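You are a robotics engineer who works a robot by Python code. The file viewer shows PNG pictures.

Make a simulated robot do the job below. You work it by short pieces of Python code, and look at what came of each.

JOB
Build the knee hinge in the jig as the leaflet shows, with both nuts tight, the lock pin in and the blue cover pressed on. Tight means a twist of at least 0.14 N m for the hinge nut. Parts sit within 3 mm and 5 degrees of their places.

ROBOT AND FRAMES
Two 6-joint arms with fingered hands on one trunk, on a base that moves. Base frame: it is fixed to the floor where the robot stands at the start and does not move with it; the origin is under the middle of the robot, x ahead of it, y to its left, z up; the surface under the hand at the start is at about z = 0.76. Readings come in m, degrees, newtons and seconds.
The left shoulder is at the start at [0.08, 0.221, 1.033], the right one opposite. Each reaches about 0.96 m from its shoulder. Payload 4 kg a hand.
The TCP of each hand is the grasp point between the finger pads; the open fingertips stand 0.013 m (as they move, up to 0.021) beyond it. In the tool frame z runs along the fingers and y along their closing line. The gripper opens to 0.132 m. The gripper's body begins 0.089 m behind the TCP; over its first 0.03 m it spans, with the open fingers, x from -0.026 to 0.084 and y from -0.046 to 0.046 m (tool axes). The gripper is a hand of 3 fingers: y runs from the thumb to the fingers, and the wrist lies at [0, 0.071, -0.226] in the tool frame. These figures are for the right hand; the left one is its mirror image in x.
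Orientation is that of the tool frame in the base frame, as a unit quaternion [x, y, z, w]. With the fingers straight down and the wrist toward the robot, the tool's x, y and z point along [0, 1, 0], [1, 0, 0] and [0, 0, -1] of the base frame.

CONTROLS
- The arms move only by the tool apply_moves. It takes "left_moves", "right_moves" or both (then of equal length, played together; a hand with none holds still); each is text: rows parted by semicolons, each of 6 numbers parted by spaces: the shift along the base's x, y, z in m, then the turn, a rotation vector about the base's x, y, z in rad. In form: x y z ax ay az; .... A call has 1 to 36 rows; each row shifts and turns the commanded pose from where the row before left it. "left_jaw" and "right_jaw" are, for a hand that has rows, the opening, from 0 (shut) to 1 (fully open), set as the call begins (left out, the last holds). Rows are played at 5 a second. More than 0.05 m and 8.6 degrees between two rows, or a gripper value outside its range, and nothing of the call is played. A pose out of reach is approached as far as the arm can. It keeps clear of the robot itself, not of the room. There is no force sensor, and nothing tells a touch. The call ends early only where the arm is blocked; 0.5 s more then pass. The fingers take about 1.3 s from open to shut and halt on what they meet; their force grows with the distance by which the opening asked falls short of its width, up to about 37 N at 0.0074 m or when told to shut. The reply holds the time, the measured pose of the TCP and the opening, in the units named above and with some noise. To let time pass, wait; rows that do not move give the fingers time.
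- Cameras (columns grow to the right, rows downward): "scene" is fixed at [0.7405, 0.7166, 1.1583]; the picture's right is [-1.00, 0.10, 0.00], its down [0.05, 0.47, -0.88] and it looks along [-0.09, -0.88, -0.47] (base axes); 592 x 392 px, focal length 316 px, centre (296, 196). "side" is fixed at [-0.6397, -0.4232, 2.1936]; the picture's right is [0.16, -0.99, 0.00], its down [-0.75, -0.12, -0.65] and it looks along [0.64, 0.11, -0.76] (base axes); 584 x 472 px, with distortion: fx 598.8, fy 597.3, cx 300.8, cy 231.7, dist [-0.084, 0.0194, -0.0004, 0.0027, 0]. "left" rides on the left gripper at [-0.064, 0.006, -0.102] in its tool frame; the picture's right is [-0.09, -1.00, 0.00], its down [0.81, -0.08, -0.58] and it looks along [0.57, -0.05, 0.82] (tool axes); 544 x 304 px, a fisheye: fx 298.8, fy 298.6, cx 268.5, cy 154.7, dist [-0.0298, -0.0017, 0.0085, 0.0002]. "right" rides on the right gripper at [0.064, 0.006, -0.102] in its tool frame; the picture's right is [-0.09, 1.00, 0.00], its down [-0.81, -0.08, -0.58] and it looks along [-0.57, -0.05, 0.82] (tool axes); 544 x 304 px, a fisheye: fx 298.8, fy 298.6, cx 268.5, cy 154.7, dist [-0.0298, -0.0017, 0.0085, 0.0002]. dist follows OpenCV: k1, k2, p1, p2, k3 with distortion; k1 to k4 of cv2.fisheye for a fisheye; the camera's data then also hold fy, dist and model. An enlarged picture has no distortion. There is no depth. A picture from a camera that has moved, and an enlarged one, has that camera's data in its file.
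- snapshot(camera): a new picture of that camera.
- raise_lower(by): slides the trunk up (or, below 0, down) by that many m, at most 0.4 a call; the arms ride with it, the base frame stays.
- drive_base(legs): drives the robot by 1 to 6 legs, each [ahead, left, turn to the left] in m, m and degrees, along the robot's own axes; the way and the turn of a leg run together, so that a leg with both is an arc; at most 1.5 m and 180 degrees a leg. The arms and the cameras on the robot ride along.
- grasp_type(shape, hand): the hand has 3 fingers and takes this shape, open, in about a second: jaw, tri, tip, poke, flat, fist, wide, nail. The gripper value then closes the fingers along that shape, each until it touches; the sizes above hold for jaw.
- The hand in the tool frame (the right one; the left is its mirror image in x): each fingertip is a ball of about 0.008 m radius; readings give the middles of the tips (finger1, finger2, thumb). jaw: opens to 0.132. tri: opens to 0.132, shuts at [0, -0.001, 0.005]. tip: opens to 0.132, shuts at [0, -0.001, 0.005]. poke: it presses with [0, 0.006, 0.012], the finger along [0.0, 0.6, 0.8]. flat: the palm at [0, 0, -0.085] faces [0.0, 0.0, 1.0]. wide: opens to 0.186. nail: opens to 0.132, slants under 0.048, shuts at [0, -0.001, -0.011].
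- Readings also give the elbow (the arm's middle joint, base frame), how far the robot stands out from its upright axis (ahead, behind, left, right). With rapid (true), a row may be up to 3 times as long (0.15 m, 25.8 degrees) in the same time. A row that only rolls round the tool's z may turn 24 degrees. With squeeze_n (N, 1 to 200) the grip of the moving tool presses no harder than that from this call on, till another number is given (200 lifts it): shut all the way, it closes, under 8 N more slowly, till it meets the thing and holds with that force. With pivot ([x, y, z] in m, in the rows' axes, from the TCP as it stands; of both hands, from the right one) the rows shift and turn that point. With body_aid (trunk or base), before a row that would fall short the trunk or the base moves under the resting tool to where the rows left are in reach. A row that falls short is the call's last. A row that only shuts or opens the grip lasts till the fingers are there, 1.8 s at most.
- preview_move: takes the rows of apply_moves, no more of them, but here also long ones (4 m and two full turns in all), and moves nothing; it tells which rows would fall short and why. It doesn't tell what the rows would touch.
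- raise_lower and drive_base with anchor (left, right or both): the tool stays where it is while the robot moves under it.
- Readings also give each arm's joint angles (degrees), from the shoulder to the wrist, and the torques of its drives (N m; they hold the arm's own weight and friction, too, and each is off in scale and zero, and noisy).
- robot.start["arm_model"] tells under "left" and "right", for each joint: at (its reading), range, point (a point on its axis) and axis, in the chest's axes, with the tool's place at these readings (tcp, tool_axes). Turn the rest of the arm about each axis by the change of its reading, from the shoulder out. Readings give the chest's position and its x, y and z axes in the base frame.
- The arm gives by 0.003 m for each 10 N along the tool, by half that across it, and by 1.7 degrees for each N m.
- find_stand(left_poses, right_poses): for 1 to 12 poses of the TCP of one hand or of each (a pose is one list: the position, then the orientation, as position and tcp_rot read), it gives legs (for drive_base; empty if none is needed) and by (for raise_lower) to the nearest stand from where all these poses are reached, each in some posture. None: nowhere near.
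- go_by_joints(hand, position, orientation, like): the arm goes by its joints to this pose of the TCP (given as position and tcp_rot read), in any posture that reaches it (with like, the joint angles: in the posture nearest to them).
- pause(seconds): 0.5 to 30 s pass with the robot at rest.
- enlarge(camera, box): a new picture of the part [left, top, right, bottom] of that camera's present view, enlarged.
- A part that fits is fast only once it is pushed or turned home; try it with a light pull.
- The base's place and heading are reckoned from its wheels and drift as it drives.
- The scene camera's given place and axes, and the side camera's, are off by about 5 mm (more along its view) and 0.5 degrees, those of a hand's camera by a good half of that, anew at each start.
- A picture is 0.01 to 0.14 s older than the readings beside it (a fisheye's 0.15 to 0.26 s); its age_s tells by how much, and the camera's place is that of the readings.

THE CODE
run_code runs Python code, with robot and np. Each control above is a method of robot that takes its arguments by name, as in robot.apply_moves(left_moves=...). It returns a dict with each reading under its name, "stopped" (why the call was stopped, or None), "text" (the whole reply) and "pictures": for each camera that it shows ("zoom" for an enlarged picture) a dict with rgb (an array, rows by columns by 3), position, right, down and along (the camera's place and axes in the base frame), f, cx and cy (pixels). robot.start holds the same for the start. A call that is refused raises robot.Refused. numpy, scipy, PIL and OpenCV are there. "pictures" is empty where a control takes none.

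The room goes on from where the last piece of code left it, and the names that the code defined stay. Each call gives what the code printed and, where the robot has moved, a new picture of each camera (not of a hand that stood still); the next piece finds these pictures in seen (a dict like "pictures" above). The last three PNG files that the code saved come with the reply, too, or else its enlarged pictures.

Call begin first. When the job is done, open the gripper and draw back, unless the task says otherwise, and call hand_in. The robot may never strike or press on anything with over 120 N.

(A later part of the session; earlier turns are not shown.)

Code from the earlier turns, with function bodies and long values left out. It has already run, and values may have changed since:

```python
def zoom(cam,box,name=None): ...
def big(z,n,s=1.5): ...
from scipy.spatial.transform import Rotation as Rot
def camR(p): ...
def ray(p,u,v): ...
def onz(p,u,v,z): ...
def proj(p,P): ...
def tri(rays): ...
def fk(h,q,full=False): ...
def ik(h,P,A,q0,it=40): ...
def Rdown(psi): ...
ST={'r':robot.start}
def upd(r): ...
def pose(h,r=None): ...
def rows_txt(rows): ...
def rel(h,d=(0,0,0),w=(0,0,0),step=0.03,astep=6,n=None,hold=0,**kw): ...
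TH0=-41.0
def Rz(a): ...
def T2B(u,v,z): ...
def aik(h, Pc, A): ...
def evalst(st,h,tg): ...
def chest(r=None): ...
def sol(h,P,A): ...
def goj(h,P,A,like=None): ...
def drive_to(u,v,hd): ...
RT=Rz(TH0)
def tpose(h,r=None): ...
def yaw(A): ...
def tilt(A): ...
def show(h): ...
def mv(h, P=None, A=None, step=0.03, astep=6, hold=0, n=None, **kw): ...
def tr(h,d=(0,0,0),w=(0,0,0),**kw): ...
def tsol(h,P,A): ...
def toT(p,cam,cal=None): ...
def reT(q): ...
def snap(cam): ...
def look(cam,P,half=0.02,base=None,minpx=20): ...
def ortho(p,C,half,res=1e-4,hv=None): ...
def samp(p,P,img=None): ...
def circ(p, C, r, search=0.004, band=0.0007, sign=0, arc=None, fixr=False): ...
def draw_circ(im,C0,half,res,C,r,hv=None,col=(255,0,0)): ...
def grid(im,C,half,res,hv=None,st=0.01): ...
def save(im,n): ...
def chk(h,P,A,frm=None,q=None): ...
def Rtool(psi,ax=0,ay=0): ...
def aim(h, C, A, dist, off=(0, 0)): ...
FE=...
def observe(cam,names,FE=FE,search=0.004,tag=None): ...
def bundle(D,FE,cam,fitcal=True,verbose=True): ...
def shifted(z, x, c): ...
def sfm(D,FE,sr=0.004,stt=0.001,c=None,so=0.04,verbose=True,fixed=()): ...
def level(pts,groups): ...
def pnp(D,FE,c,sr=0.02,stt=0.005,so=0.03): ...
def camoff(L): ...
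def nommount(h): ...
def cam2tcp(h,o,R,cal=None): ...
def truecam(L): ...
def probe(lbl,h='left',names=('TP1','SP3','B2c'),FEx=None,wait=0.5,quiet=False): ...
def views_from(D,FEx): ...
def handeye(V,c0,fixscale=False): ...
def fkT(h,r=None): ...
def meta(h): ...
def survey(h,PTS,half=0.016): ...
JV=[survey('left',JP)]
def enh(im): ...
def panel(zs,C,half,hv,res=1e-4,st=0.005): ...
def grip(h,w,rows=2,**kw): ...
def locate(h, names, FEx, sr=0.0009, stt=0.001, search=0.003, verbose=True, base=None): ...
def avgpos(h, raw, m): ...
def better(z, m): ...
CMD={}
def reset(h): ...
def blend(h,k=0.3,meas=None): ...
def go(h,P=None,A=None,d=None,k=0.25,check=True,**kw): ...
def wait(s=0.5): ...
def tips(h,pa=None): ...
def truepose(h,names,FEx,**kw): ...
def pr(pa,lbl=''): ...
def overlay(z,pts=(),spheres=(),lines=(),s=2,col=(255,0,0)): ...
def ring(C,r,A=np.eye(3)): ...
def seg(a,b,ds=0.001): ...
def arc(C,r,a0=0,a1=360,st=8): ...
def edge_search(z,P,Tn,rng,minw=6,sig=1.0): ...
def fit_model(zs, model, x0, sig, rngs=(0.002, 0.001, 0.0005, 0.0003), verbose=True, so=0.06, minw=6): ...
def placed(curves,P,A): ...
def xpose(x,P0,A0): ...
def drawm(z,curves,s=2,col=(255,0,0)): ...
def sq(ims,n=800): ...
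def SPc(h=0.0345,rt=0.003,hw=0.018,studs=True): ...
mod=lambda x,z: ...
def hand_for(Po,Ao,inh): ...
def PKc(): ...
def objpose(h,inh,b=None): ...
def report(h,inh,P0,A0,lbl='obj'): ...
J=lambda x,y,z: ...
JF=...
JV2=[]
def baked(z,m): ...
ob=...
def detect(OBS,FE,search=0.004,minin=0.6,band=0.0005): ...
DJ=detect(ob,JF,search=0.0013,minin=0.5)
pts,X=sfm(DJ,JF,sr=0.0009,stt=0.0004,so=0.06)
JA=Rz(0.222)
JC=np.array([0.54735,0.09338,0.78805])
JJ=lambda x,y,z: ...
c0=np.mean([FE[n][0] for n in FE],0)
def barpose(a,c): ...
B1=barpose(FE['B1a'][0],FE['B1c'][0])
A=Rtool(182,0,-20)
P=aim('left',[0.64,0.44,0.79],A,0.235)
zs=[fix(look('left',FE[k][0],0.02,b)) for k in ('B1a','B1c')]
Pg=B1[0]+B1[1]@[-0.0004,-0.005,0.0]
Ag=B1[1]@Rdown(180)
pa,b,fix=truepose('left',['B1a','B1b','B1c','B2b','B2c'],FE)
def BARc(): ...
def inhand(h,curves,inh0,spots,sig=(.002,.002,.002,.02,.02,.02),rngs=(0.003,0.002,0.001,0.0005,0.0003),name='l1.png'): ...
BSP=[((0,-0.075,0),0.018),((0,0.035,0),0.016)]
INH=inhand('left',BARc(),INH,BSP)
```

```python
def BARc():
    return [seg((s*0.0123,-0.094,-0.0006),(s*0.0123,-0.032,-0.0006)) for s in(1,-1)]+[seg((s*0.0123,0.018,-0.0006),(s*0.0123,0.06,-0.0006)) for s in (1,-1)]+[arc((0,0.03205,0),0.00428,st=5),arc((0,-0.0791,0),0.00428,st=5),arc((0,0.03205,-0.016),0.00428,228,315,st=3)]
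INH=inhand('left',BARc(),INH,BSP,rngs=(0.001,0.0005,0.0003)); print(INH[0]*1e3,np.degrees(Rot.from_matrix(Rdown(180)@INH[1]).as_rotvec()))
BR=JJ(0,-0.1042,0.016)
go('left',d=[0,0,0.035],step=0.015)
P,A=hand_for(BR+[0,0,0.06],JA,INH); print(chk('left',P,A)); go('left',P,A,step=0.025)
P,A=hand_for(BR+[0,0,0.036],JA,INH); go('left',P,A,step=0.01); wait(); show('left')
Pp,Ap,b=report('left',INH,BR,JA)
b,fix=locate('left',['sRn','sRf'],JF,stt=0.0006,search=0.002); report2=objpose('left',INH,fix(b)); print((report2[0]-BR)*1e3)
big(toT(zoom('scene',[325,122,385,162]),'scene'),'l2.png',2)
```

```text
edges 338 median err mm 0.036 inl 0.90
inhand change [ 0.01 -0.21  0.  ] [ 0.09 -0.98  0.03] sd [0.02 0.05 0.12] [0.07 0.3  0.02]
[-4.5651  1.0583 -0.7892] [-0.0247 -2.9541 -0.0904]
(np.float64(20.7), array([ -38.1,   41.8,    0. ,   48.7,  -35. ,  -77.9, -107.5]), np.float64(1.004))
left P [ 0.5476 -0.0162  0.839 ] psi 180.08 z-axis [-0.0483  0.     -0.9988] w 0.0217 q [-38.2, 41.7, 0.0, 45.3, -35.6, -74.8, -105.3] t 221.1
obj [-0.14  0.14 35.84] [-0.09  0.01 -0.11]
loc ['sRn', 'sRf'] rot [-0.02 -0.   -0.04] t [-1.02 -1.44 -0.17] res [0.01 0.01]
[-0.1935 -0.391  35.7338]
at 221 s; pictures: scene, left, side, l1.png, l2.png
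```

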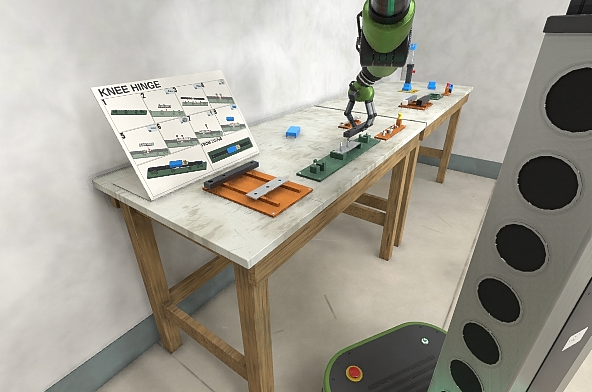

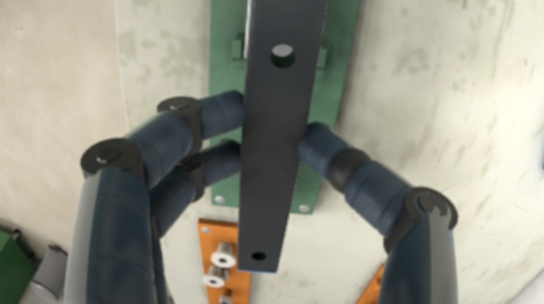

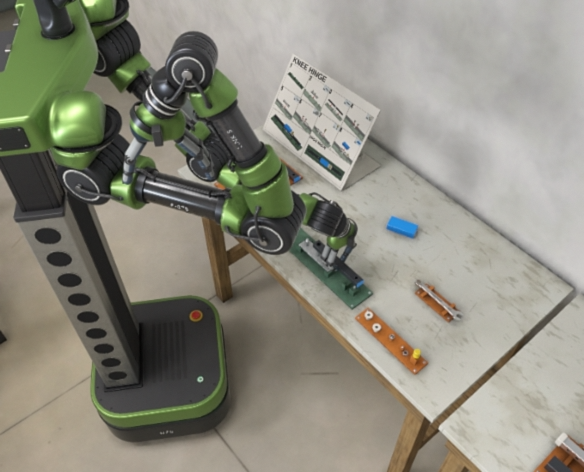

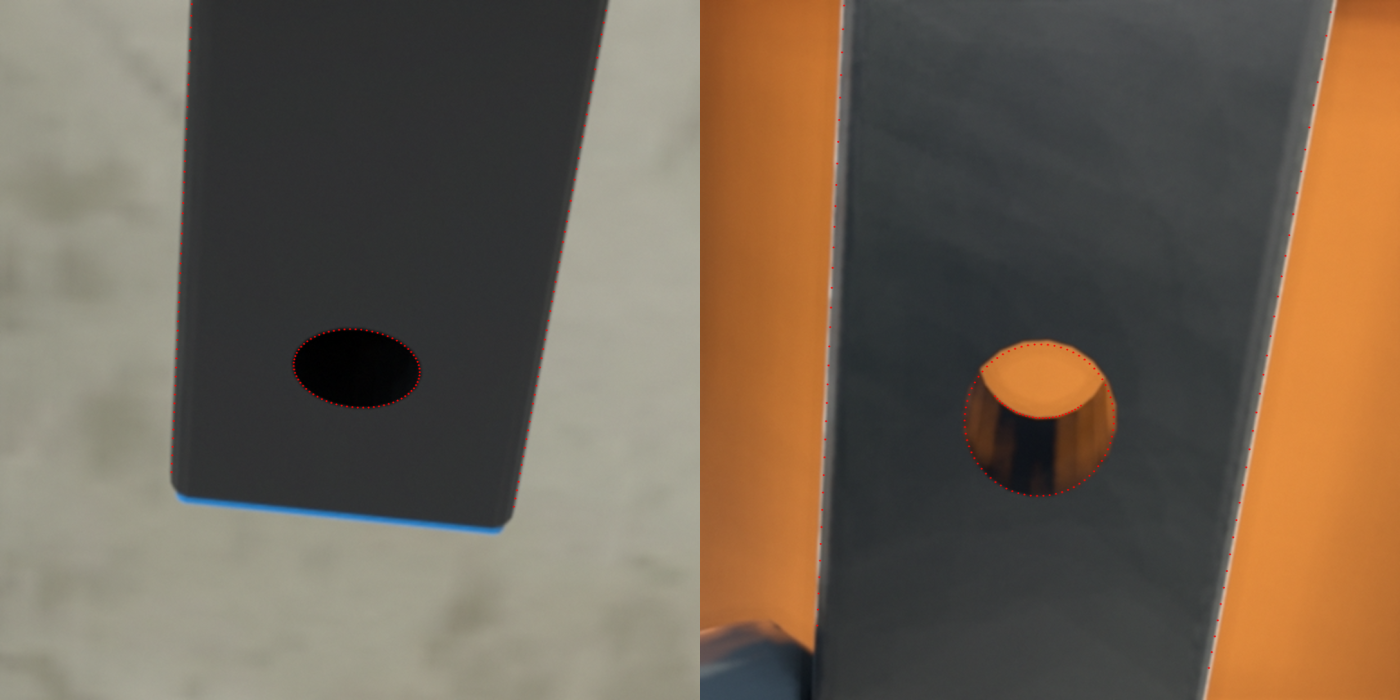

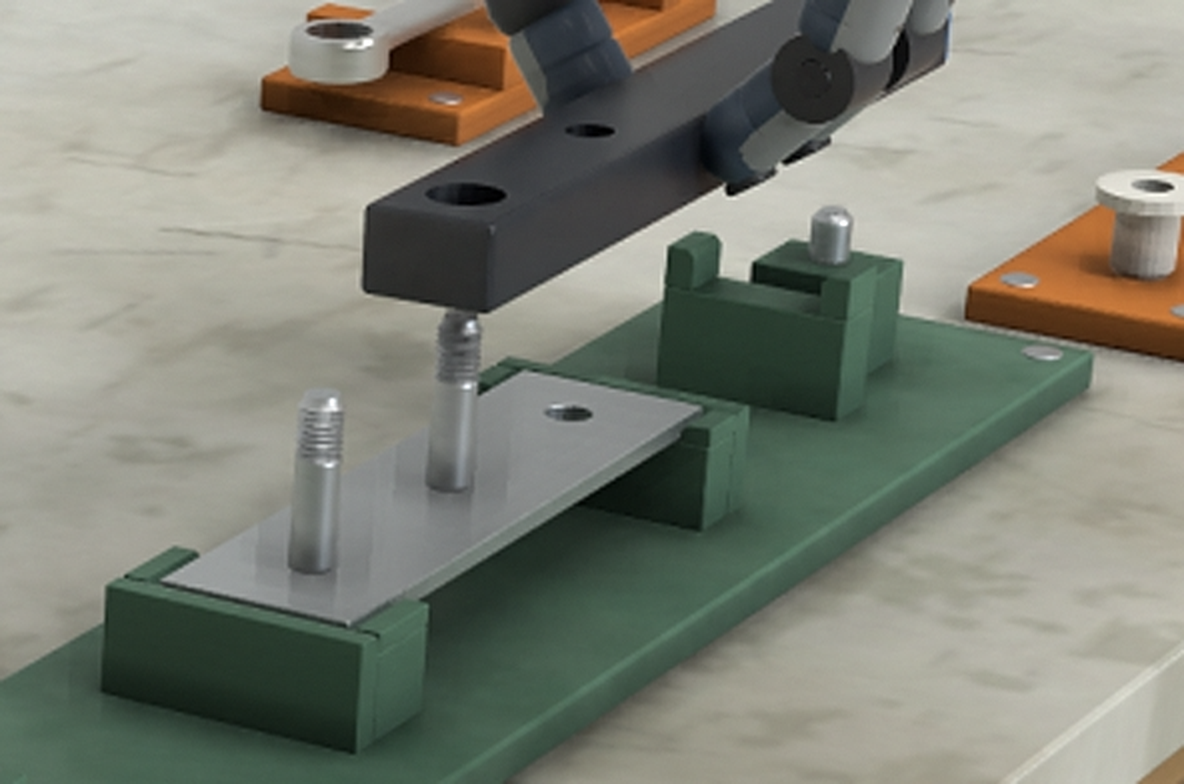

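```python
def seen_obj(h,inh,names,P0,A0,FEx=None):
    b,fix=locate(h,names,FEx or JF,stt=0.0006,search=0.002,base=None,verbose=False)
    Pp,Ap,_=objpose(h,inh,fix(b)); e=Pp-P0; print('seen',(e*1e3).round(2),np.degrees(Rot.from_matrix(Ap@A0.T).as_rotvec()).round(2)); return e
go('left',d=[0,0.0002,-0.012],k=0,step=0.003); wait(); seen_obj('left',INH,['sRn','sRf'],BR,JA)
go('left',d=[0,0,-0.011],k=0,step=0.003); wait(); e=seen_obj('left',INH,['sRn','sRf'],BR,JA); report('left',INH,BR,JA)
i1=zoom('scene',[325,127,385,167])
if np.abs(e[:2]).max()<0.0011:
    go('left',d=[-e[0]*0.5,-e[1]*0.5,-0.006],k=0,step=0.0015); wait(); e=seen_obj('left',INH,['sRn','sRf'],BR,JA); report('left',INH,BR,JA)
    INH2=inhand('left',BARc(),INH,BSP,rngs=(0.002,0.001,0.0005,0.0003))
i2=zoom('scene',[325,127,385,167]); big(np.hstack([i1['rgb'],i2['rgb']]),'l2.png',1.5)
```

```text
seen [ 0.49  0.05 24.21] [-0.07  0.01 -0.13]
seen [ 0.91 -1.18 12.68] [-0.05  0.06 -0.2 ]
obj [ 0.22 -0.39 12.92] [-0.05  0.04 -0.2 ]
at 225 s; pictures: scene, left, side, l2.png
```

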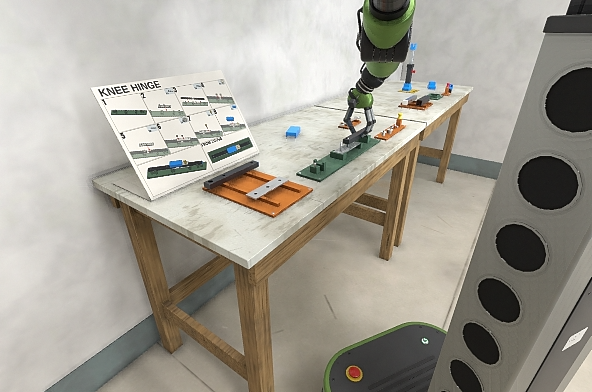

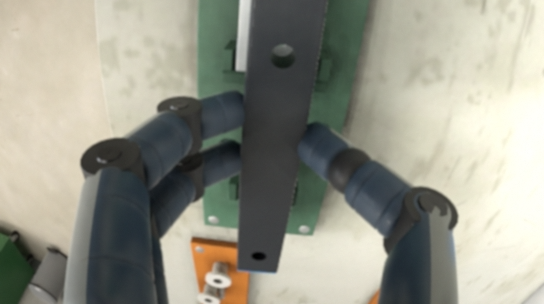

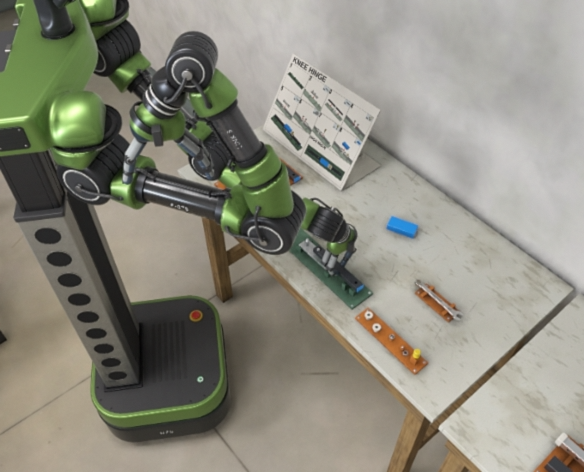

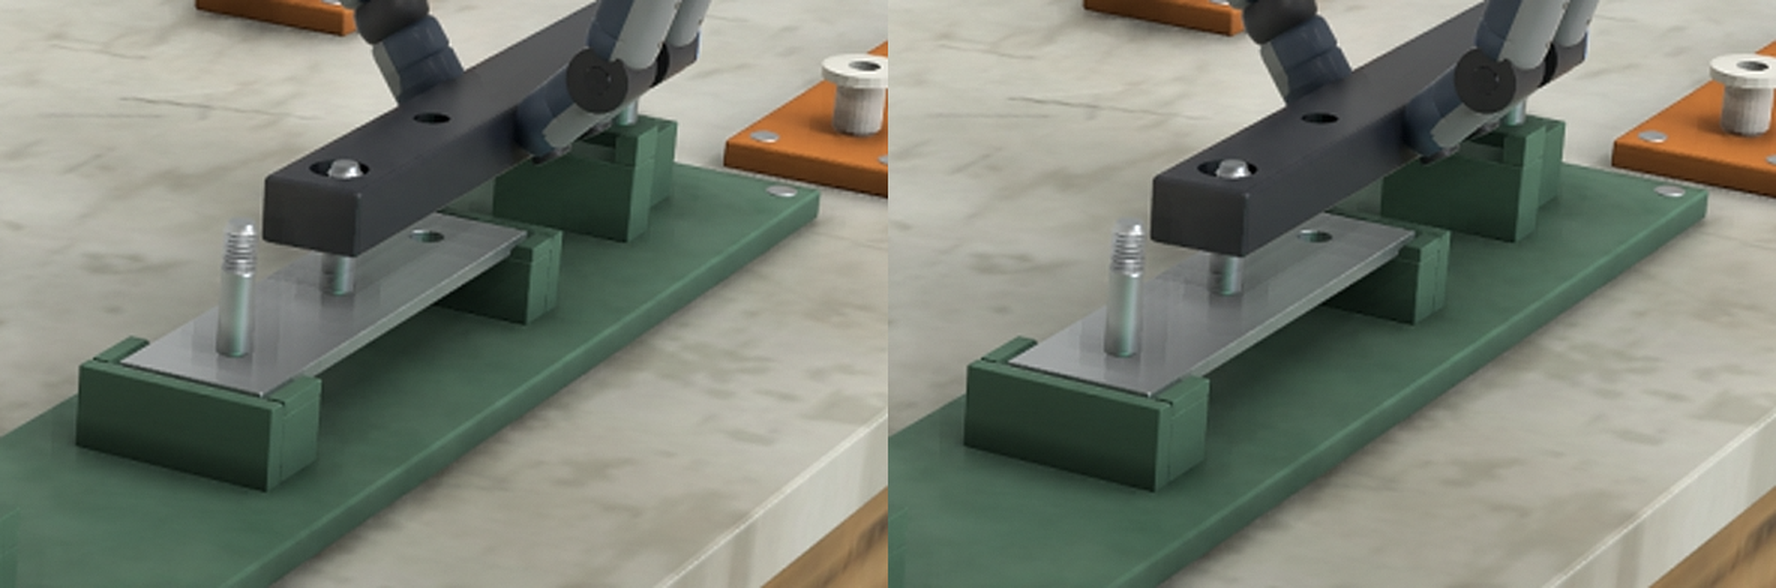

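```python
go('left',d=[-0.0006,0.0008,-0.002],k=0,n=1); wait(); e=seen_obj('left',INH,['sRn','sRf'],BR,JA); report('left',INH,BR,JA)
go('left',d=[-e[0]*0.5,-e[1]*0.5,-0.005],k=0,step=0.0013); wait(); e=seen_obj('left',INH,['sRn','sRf'],BR,JA); report('left',INH,BR,JA)
INH2=inhand('left',BARc(),INH,BSP,rngs=(0.002,0.001,0.0005,0.0003),name=None)
i1=zoom('scene',[325,127,385,167])
if np.linalg.norm(INH2[0]-INH[0])<0.001:
    go('left',d=[0,0,-e[2]+0.0002],k=0,step=0.0015); wait(); e=seen_obj('left',INH,['sRn','sRf'],BR,JA); report('left',INH,BR,JA)
    INH2=inhand('left',BARc(),INH,BSP,rngs=(0.002,0.001,0.0005,0.0003),name=None)
i2=zoom('scene',[325,127,385,167]); big(np.hstack([i1['rgb'],i2['rgb']]),'l2.png',1.5)
```

```text
seen [-0.61 -0.46 10.97] [-0.01 -0.01 -0.13]
obj [-0.21 -0.34 10.99] [-0.   -0.03 -0.11]
seen [-0.78  0.27  5.7 ] [-0.02 -0.01 -0.12]
obj [-1.29  0.49  6.06] [-0.03 -0.02 -0.11]
edges 322 median err mm 0.029 inl 0.87
inhand change [0.97 0.16 0.08] [0.14 1.63 0.05] sd [0.02 0.07 0.15] [0.08 0.43 0.02]
seen [-0.33  0.45  0.83] [-0.08 -0.04 -0.16]
obj [-0.5   0.68  1.33] [-0.07 -0.05 -0.18]
edges 324 median err mm 0.042 inl 0.83
inhand change [1.75 0.35 0.75] [ 0.51  2.77 -0.42] sd [0.02 0.07 0.17] [0.1  0.43 0.02]
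at 229 s; pictures: scene, left, side, l2.png
```

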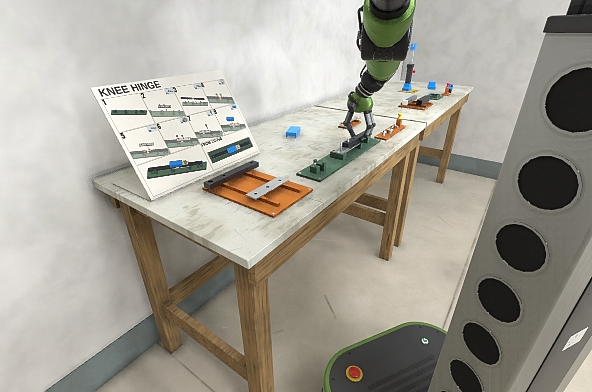

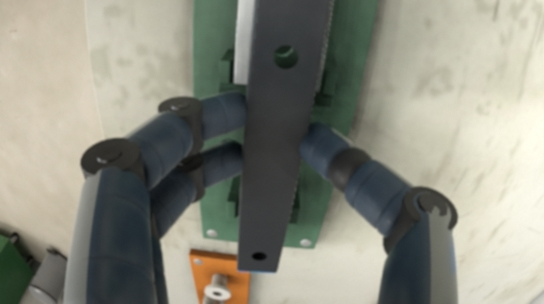

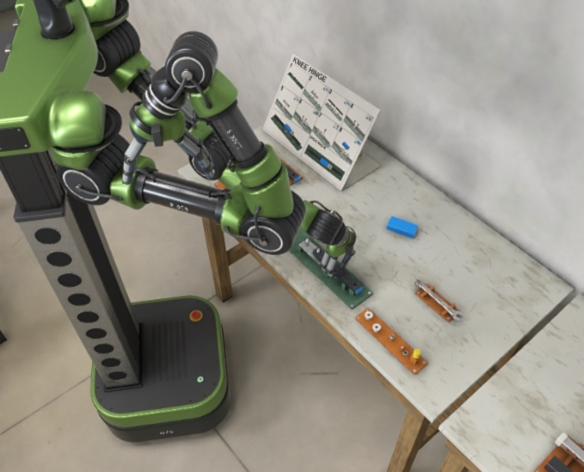

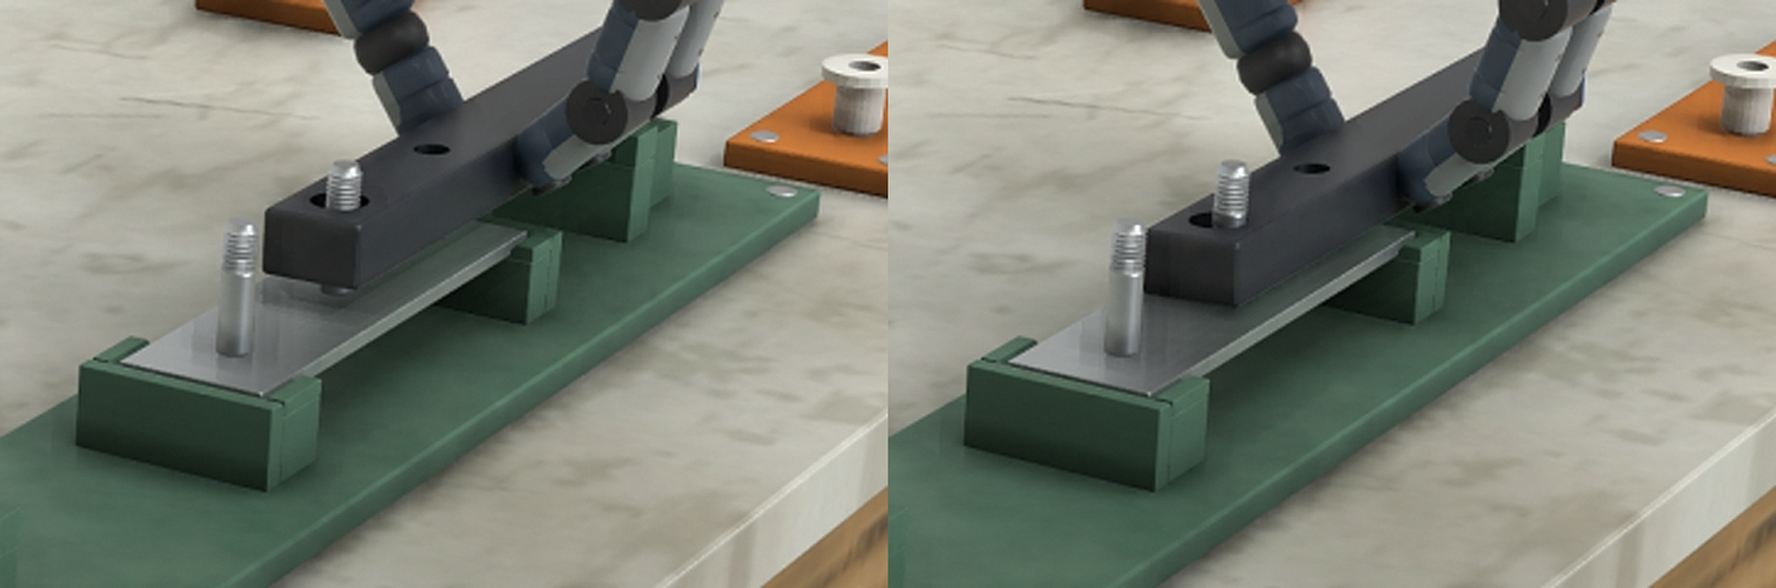

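```python
print(ST['r']['left_width'],ST['r']['left_fingertips'],ST['r']['left_joint torques'])
b,fix=locate('left',['sRn','sRf'],JF,stt=0.0006,search=0.002); Pp,Ap,_=objpose('left',INH2,fix(b))
for n,y,t in (('a',0.0791,JF['st2'][0]),('c',-0.0791,JF['pinR'][0])): print(n,((Pp+Ap@[0,y,0]-np.r_[t[:2],BR[2]])*1e3).round(2))
print(np.degrees(Rot.from_matrix(Ap@JA.T).as_rotvec()))
print(tips('left',cam2tcp('left',fix(b)['position'],camR(fix(b))))*1e3)
z=zoom('left',[170,0,370,200]); z2=zoom('left',[190,150,350,304]); save(sq([z['rgb'],z2['rgb']],850),'l1.png')
z=zoom('side',[310,245,370,300]); z3=zoom('scene',[345,132,380,155]); save(sq([z['rgb'],z3['rgb']],650),'l2.png')
```

```text
0.0213 [[-0.0123, 0.0163, 0.0041], [0.0117, 0.0167, 0.0037], [0.0003, -0.0189, 0.004]] [4.62, 19.46, 0.64, 9.19, -1.16, -0.08, -0.4]
loc ['sRn', 'sRf'] rot [-0.    0.02  0.01] t [ 0.01 -1.05 -0.46] res [0.01 0.01]
a [2.39 0.83 2.14]
c [0.6  0.68 0.97]
[ 0.429   2.7316 -0.5828]
[[531.9301  -2.704  800.7455]
 [531.6133 -26.7046 801.1861]
 [567.1222 -15.2142 799.0657]]
at 229 s; pictures: l1.png, l2.png
```

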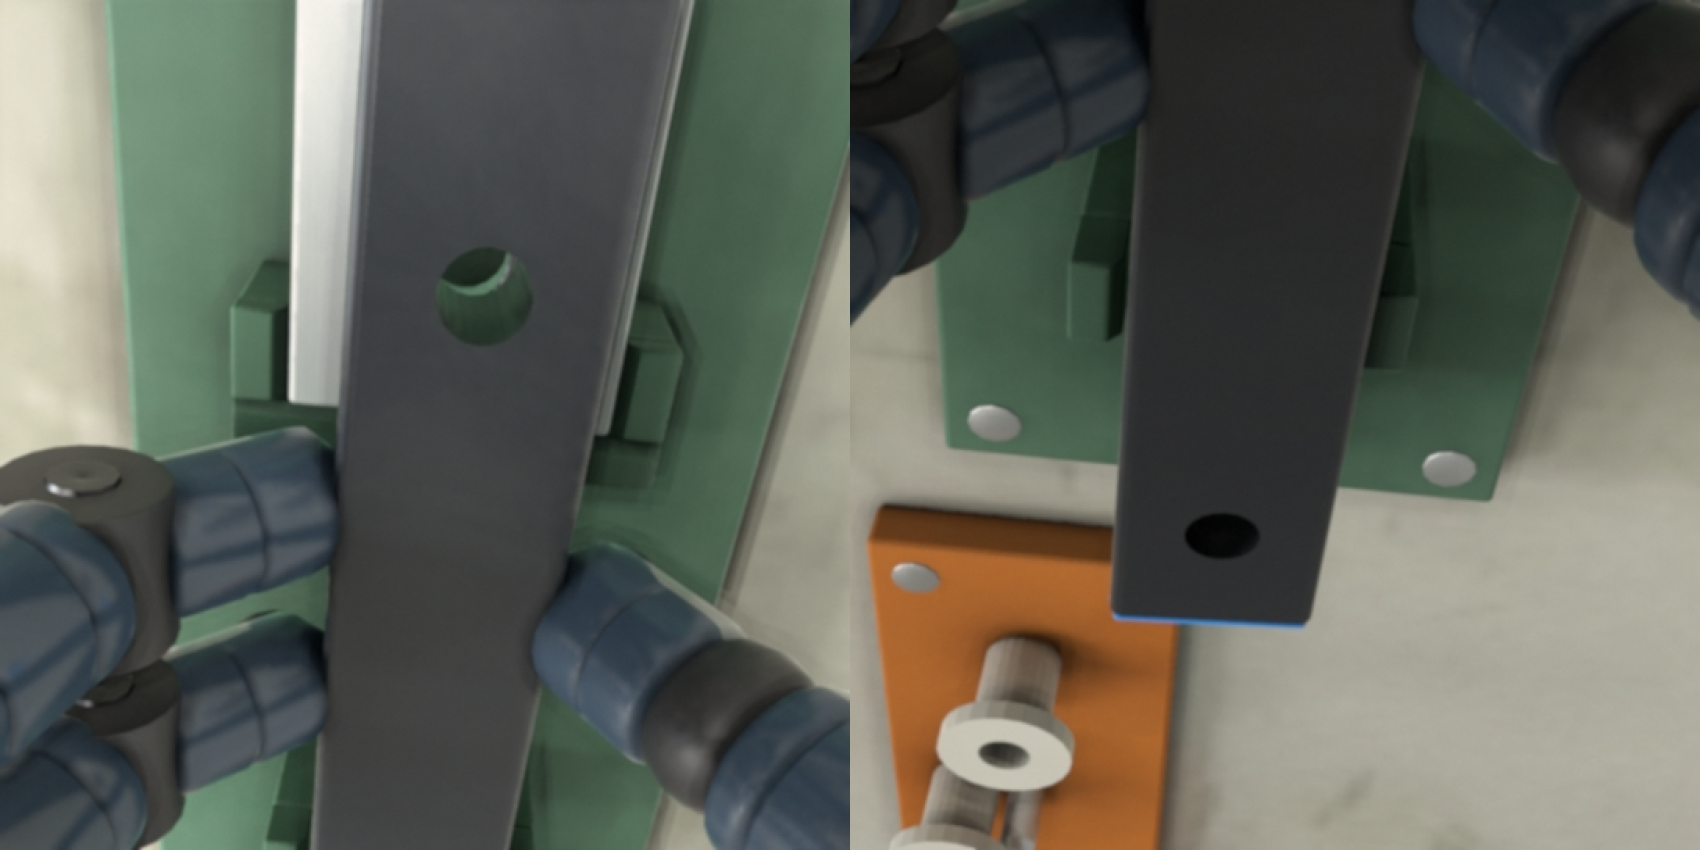

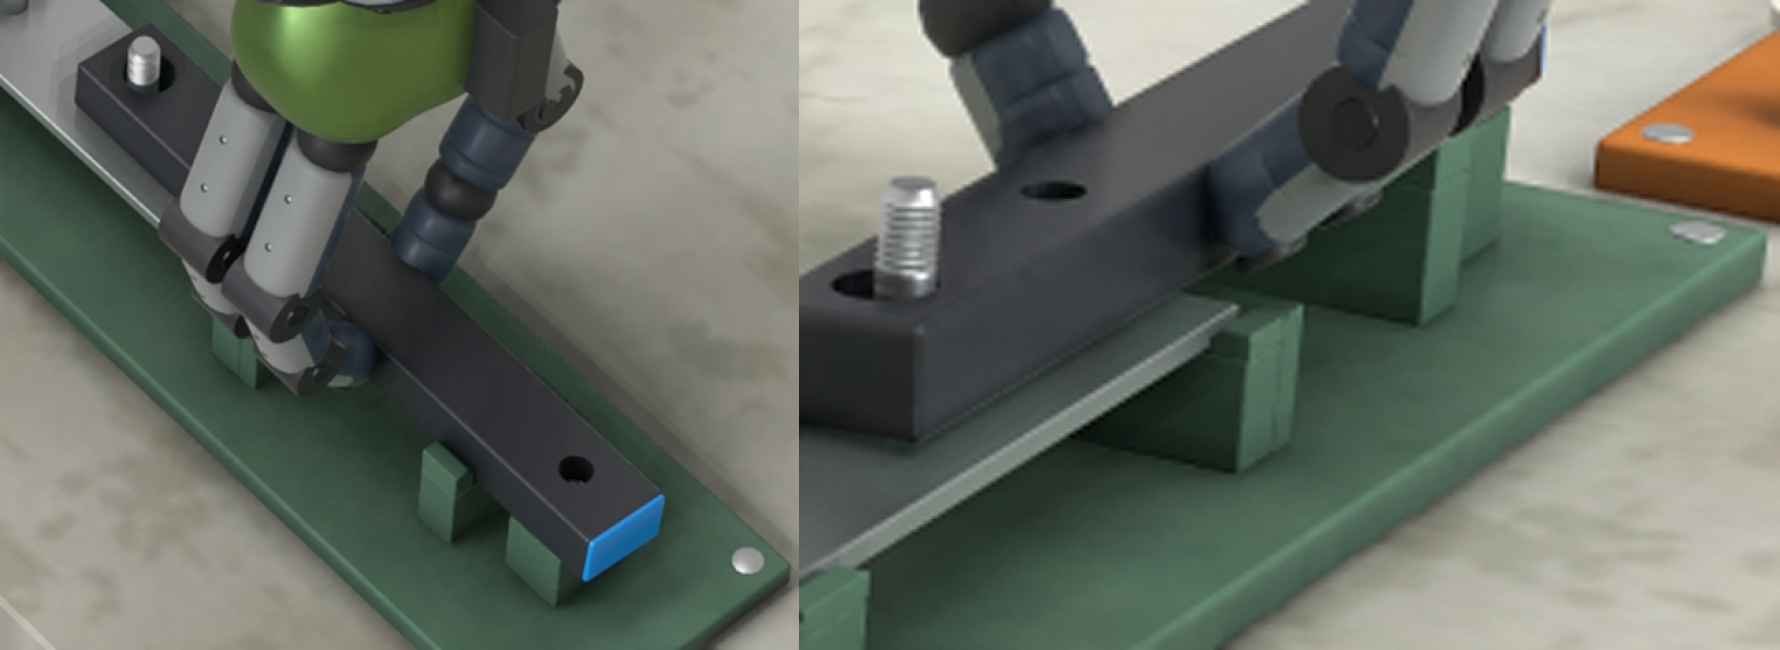

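```python
def bar_err(h,inh,names,stud,pin,zt):
    b,fix=locate(h,names,JF,stt=0.0006,search=0.002,verbose=False); Pp,Ap,_=objpose(h,inh,fix(b))
    for n,y,t in (('a',0.0791,stud),('c',-0.0791,pin)): print(n,((Pp+Ap@[0,y,0]-np.r_[t[:2],zt])*1e3).round(2),end=' ')
    return Pp,Ap
def servo(h,cur,tgt,gain=1.0,**kw):
    # move the hand by the rigid motion that takes the object pose cur to tgt
    w=Rot.from_matrix(tgt[1]@cur[1].T).as_rotvec()*gain; R=Rot.from_rotvec(w).as_matrix(); Pt,At=tpose(h)
    d=(tgt[0]-cur[0])*gain+(R-np.eye(3))@(Pt-cur[0])
    return go(h,CMD[h][0]+d,R@CMD[h][1],k=0,**kw)
INH=INH2; BR=np.r_[(JF['st2'][0][:2]+JF['pinR'][0][:2])/2,BR[2]]
servo('left',(Pp,Ap),(BR+[0,0,0.001],JA),n=4); wait()
INH=inhand('left',BARc(),INH,BSP,rngs=(0.002,0.001,0.0005,0.0003),name=None); Pp,Ap=bar_err('left',INH,['sRn','sRf'],JF['st2'][0],JF['pinR'][0],BR[2]); print(np.degrees(Rot.from_matrix(Ap@JA.T).as_rotvec()))
print(ST['r']['left_width'],ST['r']['left_fingertips'])
z=zoom('side',[310,245,370,300]); z3=zoom('scene',[335,135,370,158]); save(sq([z['rgb'],z3['rgb']],650),'l2.png')
```

```text
edges 333 median err mm 0.047 inl 0.76
inhand change [0.21 0.26 0.64] [ 0.56  0.22 -0.5 ] sd [0.02 0.07 0.16] [0.09 0.42 0.02]
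a [0.93 0.48 2.71] c [0.25 0.34 0.66] [ 0.7418  0.0667 -0.193 ]
0.021 [[-0.0123, 0.0163, 0.0041], [0.0117, 0.0167, 0.0037], [0.0003, -0.0189, 0.004]]
at 231 s; pictures: scene, side, l2.png
```

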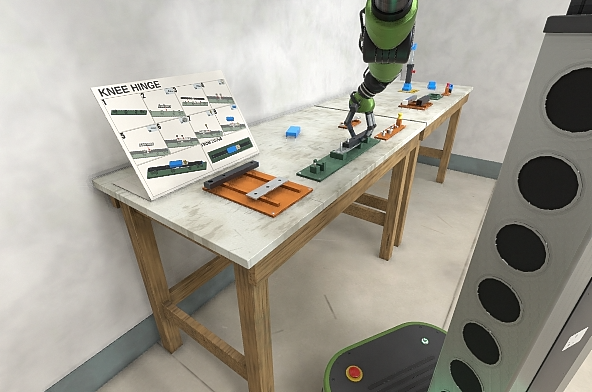

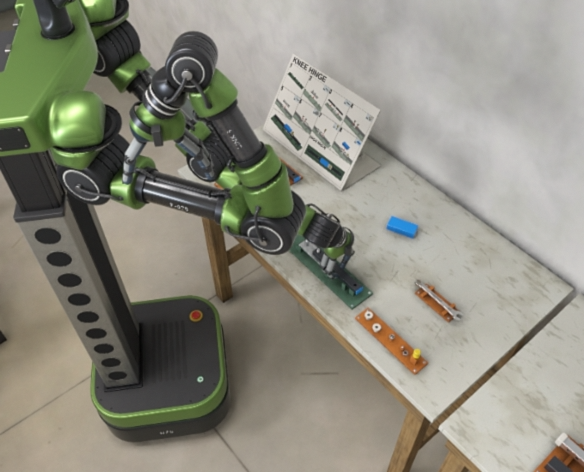

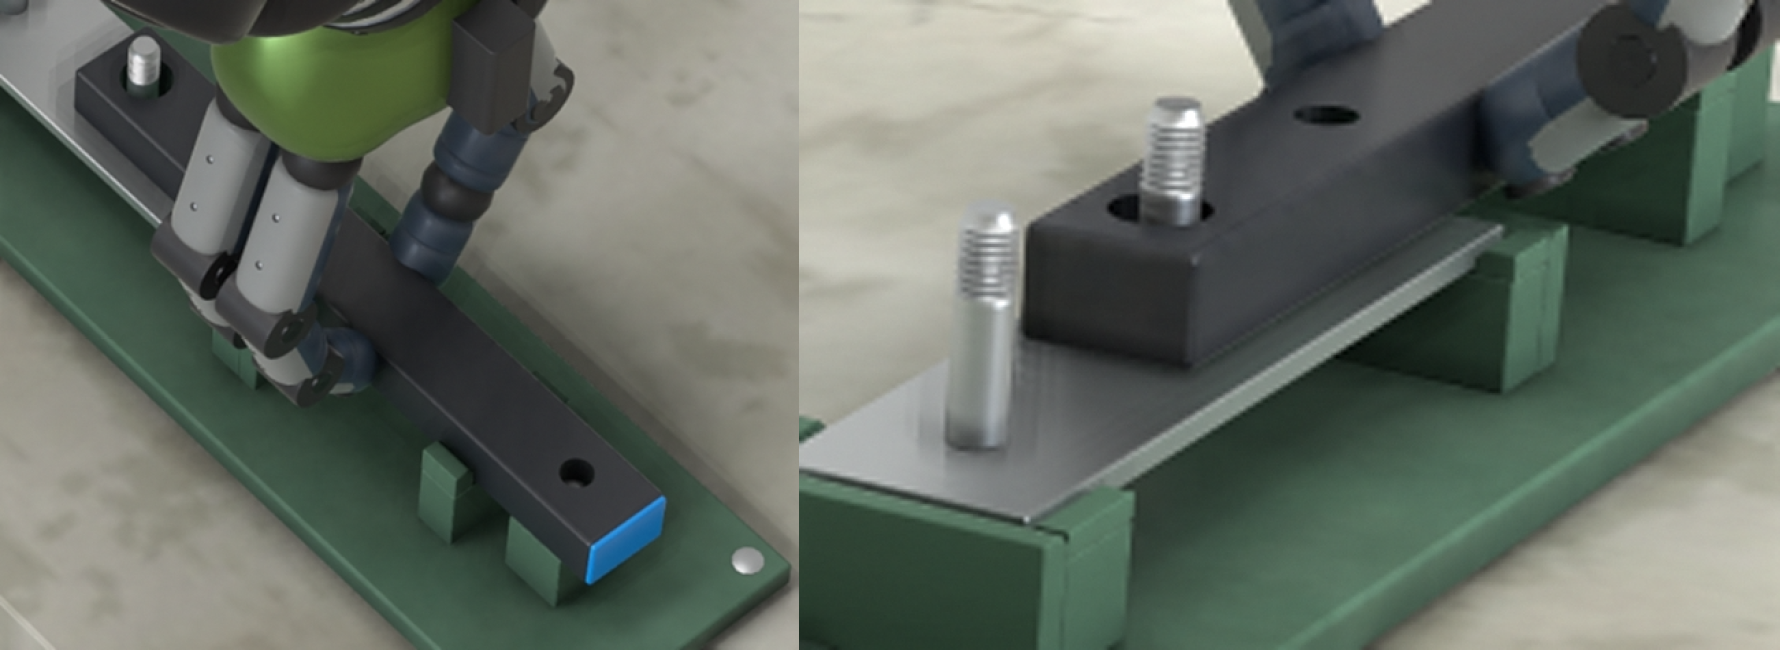

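```python
go('left',d=[-0.0005,-0.0002,0],k=0); grip('left',0.045,rows=4); wait()
z3=zoom('scene',[335,135,370,158])
go('left',d=[0,0,0.06],step=0.02); grip('left',0.1)
A=Rtool(180,0,-12); P=aim('left',[0.547,0.0,0.79],A,0.225); print(chk('left',P,A)); go('left',P,A); wait()
def measure_bar(h,P0,A0,names,name='l1.png'):
    b,fix=locate(h,names,JF,stt=0.0006,search=0.002)
    F={'a':(P0+A0@[0,0.0791,0],0.00673),'b':(P0+A0@[0,0.03205,0],0.00428),'c':(P0+A0@[0,-0.0791,0],0.00428)}
    zs=[look(h,v[0],0.012,b) for v in F.values()]; zs=[fix(z) for z in zs if z]
    cv=[arc((0,0.0791,0),0.00673,st=4),arc((0,0.03205,0),0.00428,st=5),arc((0,-0.0791,0),0.00428,st=5)]+[seg((s*0.0123,-0.094,-0.0006),(s*0.0123,0.09,-0.0006)) for s in(1,-1)]
    x,sd=fit_model(zs,lambda x,z:placed(cv,*xpose(x,P0,A0)),np.zeros(6),(.002,.002,.002,.02,.005,.02),(0.002,0.001,0.0005,0.0003))
    Pp,Ap=xpose(x,P0,A0); print((x[:3]*1e3).round(2),np.degrees(x[3:]).round(2),(sd[:3]*1e3).round(2))
    for n,y in (('a',0.0791),('c',-0.0791)): print(n,((Pp+Ap@[0,y,0]-P0-A0@[0,y,0])*1e3).round(2))
    save(sq([drawm(z,placed(cv,Pp,Ap)) for z in zs],600),name); return Pp,Ap
BRm=measure_bar('left',BR,JA,['st1','st2','sRn','sRf']); big(z3,'l2.png',1.7)
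```

```text
(np.float64(24.4), array([ -39.2,   36.7,    0. ,   59.7,  -41.1,  -90.6, -117.3]), np.float64(1.104))
loc ['st2', 'sRn', 'sRf'] rot [-0.04 -0.06  0.05] t [-1.26 -0.34  0.52] res [0.01 0.02 0.02]
edges 512 median err mm 0.075 inl 0.62
[ 0.45 -0.04  0.13] [-0.07  0.06 -0.14] [0.02 0.06 0.17]
a [ 0.64 -0.04  0.04]
c [ 0.26 -0.04  0.22]
at 237 s; pictures: scene, left, side, l1.png, l2.png
```

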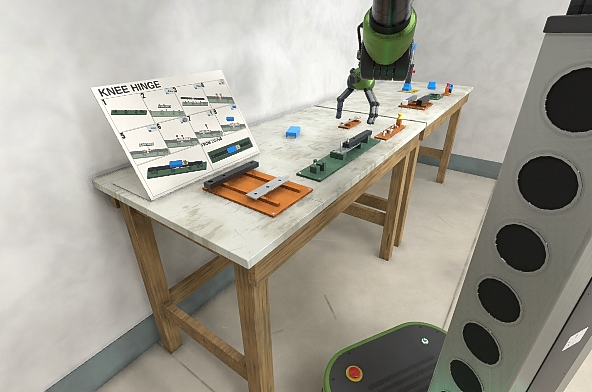

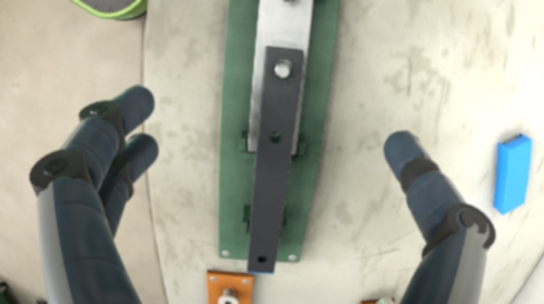

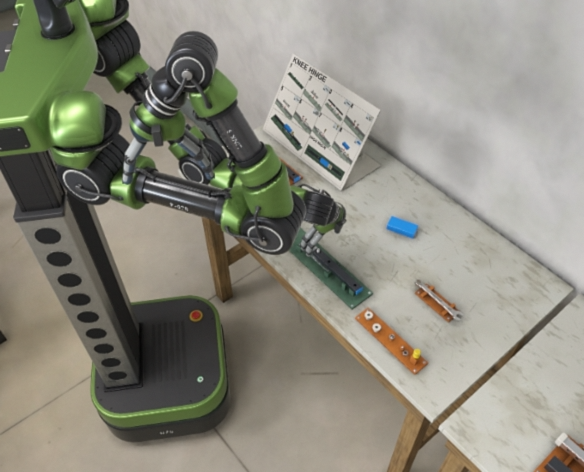

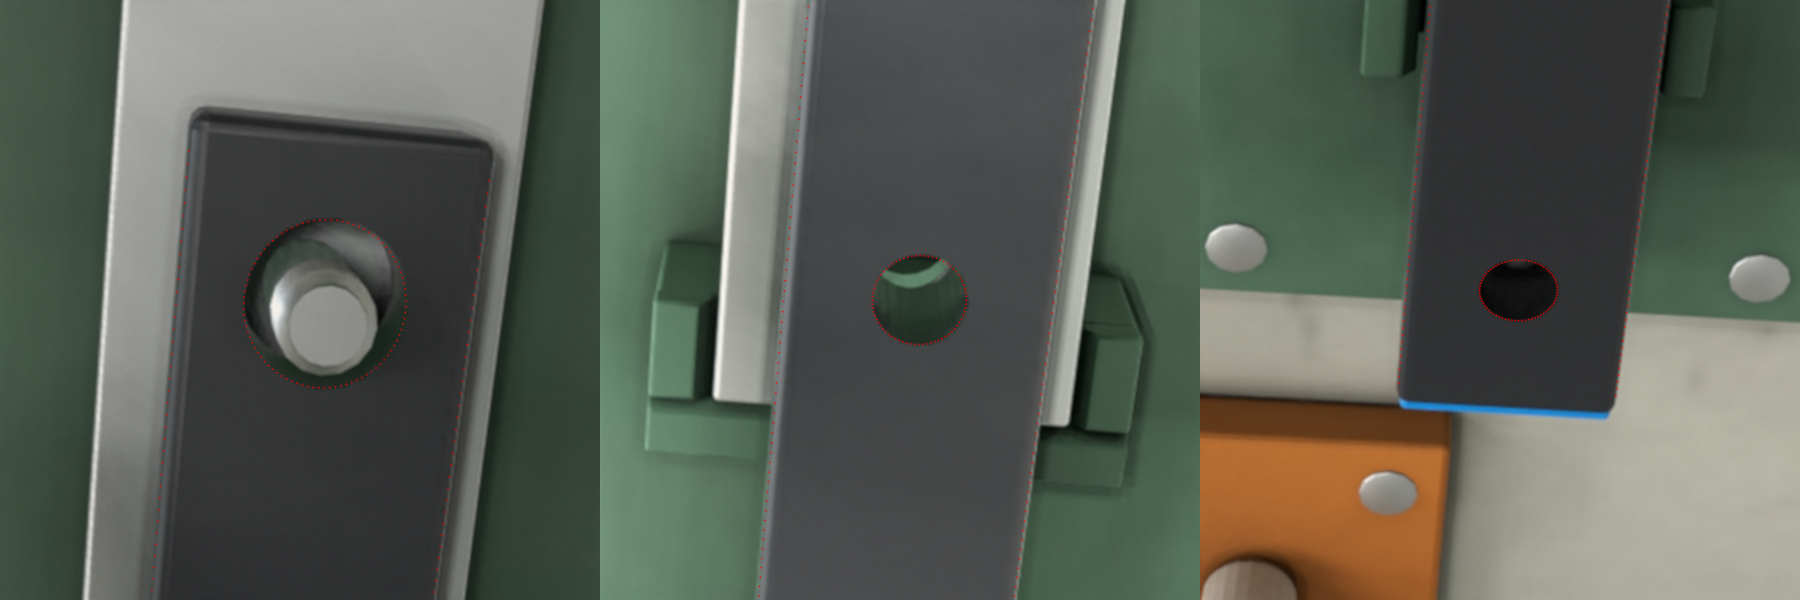

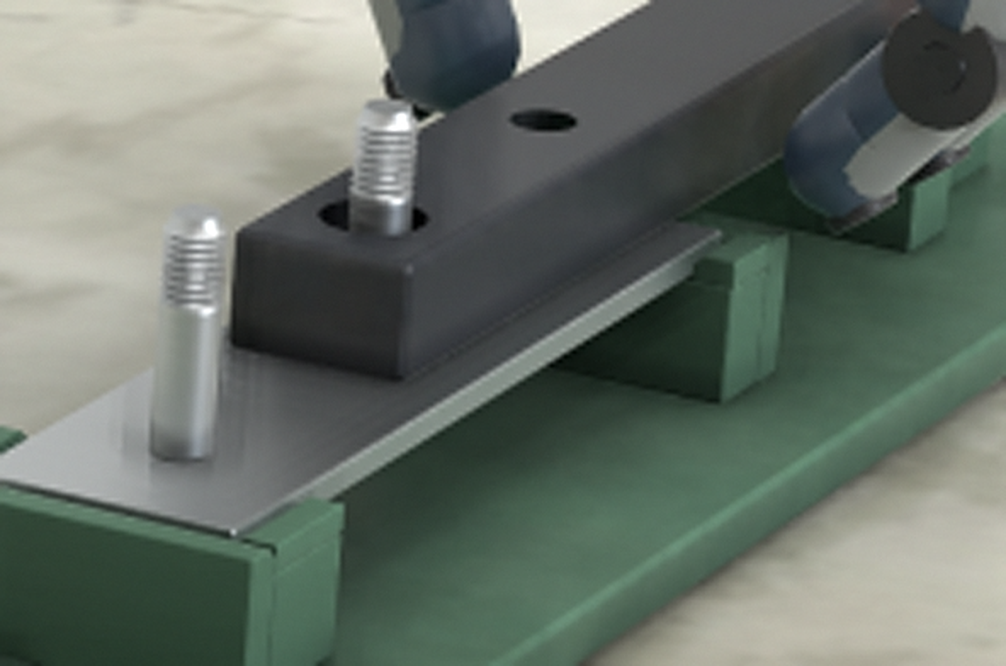

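```python
def tsolz(h,P,A,zc,st=None):
    c,C=chest(); c=c.copy(); c[2]=zc
    if st is not None: C=Rz(TH0+st[2]); c=T2B(st[0],st[1],zc)
    b=aik(h,C.T@(RT@np.array(P,float)-c),C.T@RT@A)
    return None if b is None else (round(b[1]),[int(a) for a in b[0].round()])
print(RT.T@chest()[0])
for zc in (1.44,1.47,1.5,1.53):
    print(zc,[tsolz('left',P,Rdown(ps),zc) for P,ps in [((0.706,0.451,0.794),180),((0.547,0.2026,0.804),0),((0.547,0.2026,0.85),0),((0.547,0.0708,0.81),0),((0.547,0.0708,0.85),0)]])
    print('   path',[(tsolz('left',(0.53,0.22,0.85),Rdown(ps),zc) or [None])[0] for ps in range(180,361,20)],[(tsolz('left',(0.53,0.14,0.85),Rdown(ps),zc) or [None])[0] for ps in range(180,361,20)])
```

```text
[0.0837 0.4089 1.3814]
1.44 [(14, [14, 2, 0, 87, -14, -50, -158]), (3, [-15, 21, 0, 63, 29, -112, 49]), (-4, [-15, 20, 0, 73, 31, -119, 54]), None, (14, [-24, 42, 0, 35, 32, -101, 54])]
   path [37, 25, 13, 2, -7, -14, -17, -17, -13, -5] [37, 25, 14, 4, -3, -8, -10, -9, -5, 2]
1.47 [(15, [14, 2, 0, 81, -15, -45, -157]), (9, [-15, 22, 0, 55, 28, -106, 46]), (1, [-15, 20, 0, 67, 30, -114, 51]), None, None]
   path [41, 29, 17, 6, -2, -9, -12, -11, -8, -1] [41, 29, 18, 9, 2, -2, -3, -2, 1, 7]
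1.5 [(17, [14, 4, 0, 74, -16, -40, -155]), (15, [-15, 25, 0, 46, 28, -100, 43]), (6, [-15, 21, 0, 60, 29, -109, 48]), None, None]
   path [46, 33, 21, 11, 2, -3, -6, -6, -2, 4] [45, 33, 23, 14, 9, 6, 5, 6, 8, 13]
1.53 [(20, [14, 6, 0, 66, -19, -35, -152]), (23, [-15, 30, 0, 31, 27, -92, 39]), (11, [-15, 24, 0, 51, 28, -104, 45]), None, None]
   path [50, 37, 25, 15, 8, 3, 0, 1, 3, 9] [50, 38, 28, 21, 18, None, None, None, 19, 20]
at 237 s; pictures: none, as the robot has not moved
```

```python
for P in ((0.53,0.18,0.85),(0.53,0.165,0.85),(0.55,0.19,0.85)): print([(tsolz('left',P,Rdown(ps),1.53) or [None])[0] for ps in range(180,361,20)])
go('left',[0.58,0.25,0.88],Rdown(182))
upd(robot.raise_lower(by=1.53-ST['r']['chest position'][2])); reset('left'); show('left')
B2=barpose(FE['B2a'][0],FE['B2c'][0]); Pg=B2[0]+B2[1]@[-0.0008,-0.005,0.0]; Ag=B2[1]@Rdown(180)
grip('left',0.036)
go('left',Pg+[-0.02,-0.02,0.08],Ag,k=0.5); go('left',Pg+[0,0,0.04],Ag); go('left',Pg+[0,0,0.012],step=0.012); wait()
pa,b,fix=truepose('left',['B2a','B2b','B2c'],FE); pr(pa,'true'); pr(CMD['left'],'cmd'); blend('left',0.6,pa)
go('left',Pg,Ag,k=0,step=0.004); wait()
pa,b,fix=truepose('left',['B2b','B2c'],FE); pr(pa,'true'); print(Pg)
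grip('left',0,rows=4,squeeze_n=25); wait(); print(ST['r']['left_width'],ST['r']['left_fingertips'])
go('left',d=[0,0,0.008],k=0,step=0.004); go('left',d=[0,0,0.03],k=0,step=0.01); wait()
INH=(Ag.T@(B2[0]-Pg),Ag.T@B2[1]); INH=inhand('left',BARc(),INH,BSP); print(INH[0]*1e3,np.degrees(Rot.from_matrix(Rdown(180)@INH[1]).as_rotvec()),ST['r']['left_fingertips'])
```

```text
[49, 37, 26, 17, 11, 7, 6, 6, 8, 13]
[49, 37, 26, 18, 12, 10, 9, 9, 11, 15]
[51, 39, 28, 18, 12, 8, 7, 7, 9, 13]
left P [0.5791 0.2518 1.0297] psi 182.08 z-axis [ 0.0026  0.001  -1.    ] w 0.1009 q [-21.6, 4.3, 0.0, 108.5, -31.6, -87.0, -131.6] t 241.7
loc ['B2c'] rot [ 0.01  0.01 -0.01] t [-0.98  1.03 -1.48] res [0.]
true [707.04 450.85 806.17] psi 180.53 tilt(u,v) deg [-0.08  0.12]
cmd [705.64 451.06 805.88] psi 180.36 tilt(u,v) deg [-0.08  0.07]
loc ['B2b', 'B2c'] rot [ 0.01 -0.   -0.04] t [ 0.18  0.16 -0.9 ] res [0.01 0.01]
true [704.74 450.52 792.42] psi 180.09 tilt(u,v) deg [ 0.   -0.11]
[0.7055 0.451  0.7937]
0.0204 [[-0.0123, 0.0181, 0.0054], [0.0123, 0.0173, 0.0064], [0.0, -0.0176, 0.0035]]
edges 340 median err mm 0.024 inl 0.88
inhand change [-1.    0.27  2.06] [ 0.1  -2.12  0.75] sd [0.02 0.06 0.14] [0.08 0.41 0.02]
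[-5.2684  0.1954 -2.0647] [ 0.0951 -2.1247  0.7438] [[-0.0123, 0.0181, 0.0054], [0.0123, 0.0173, 0.0064], [0.0, -0.0176, 0.0035]]
at 256 s; pictures: scene, right, left, side, l1.png
```

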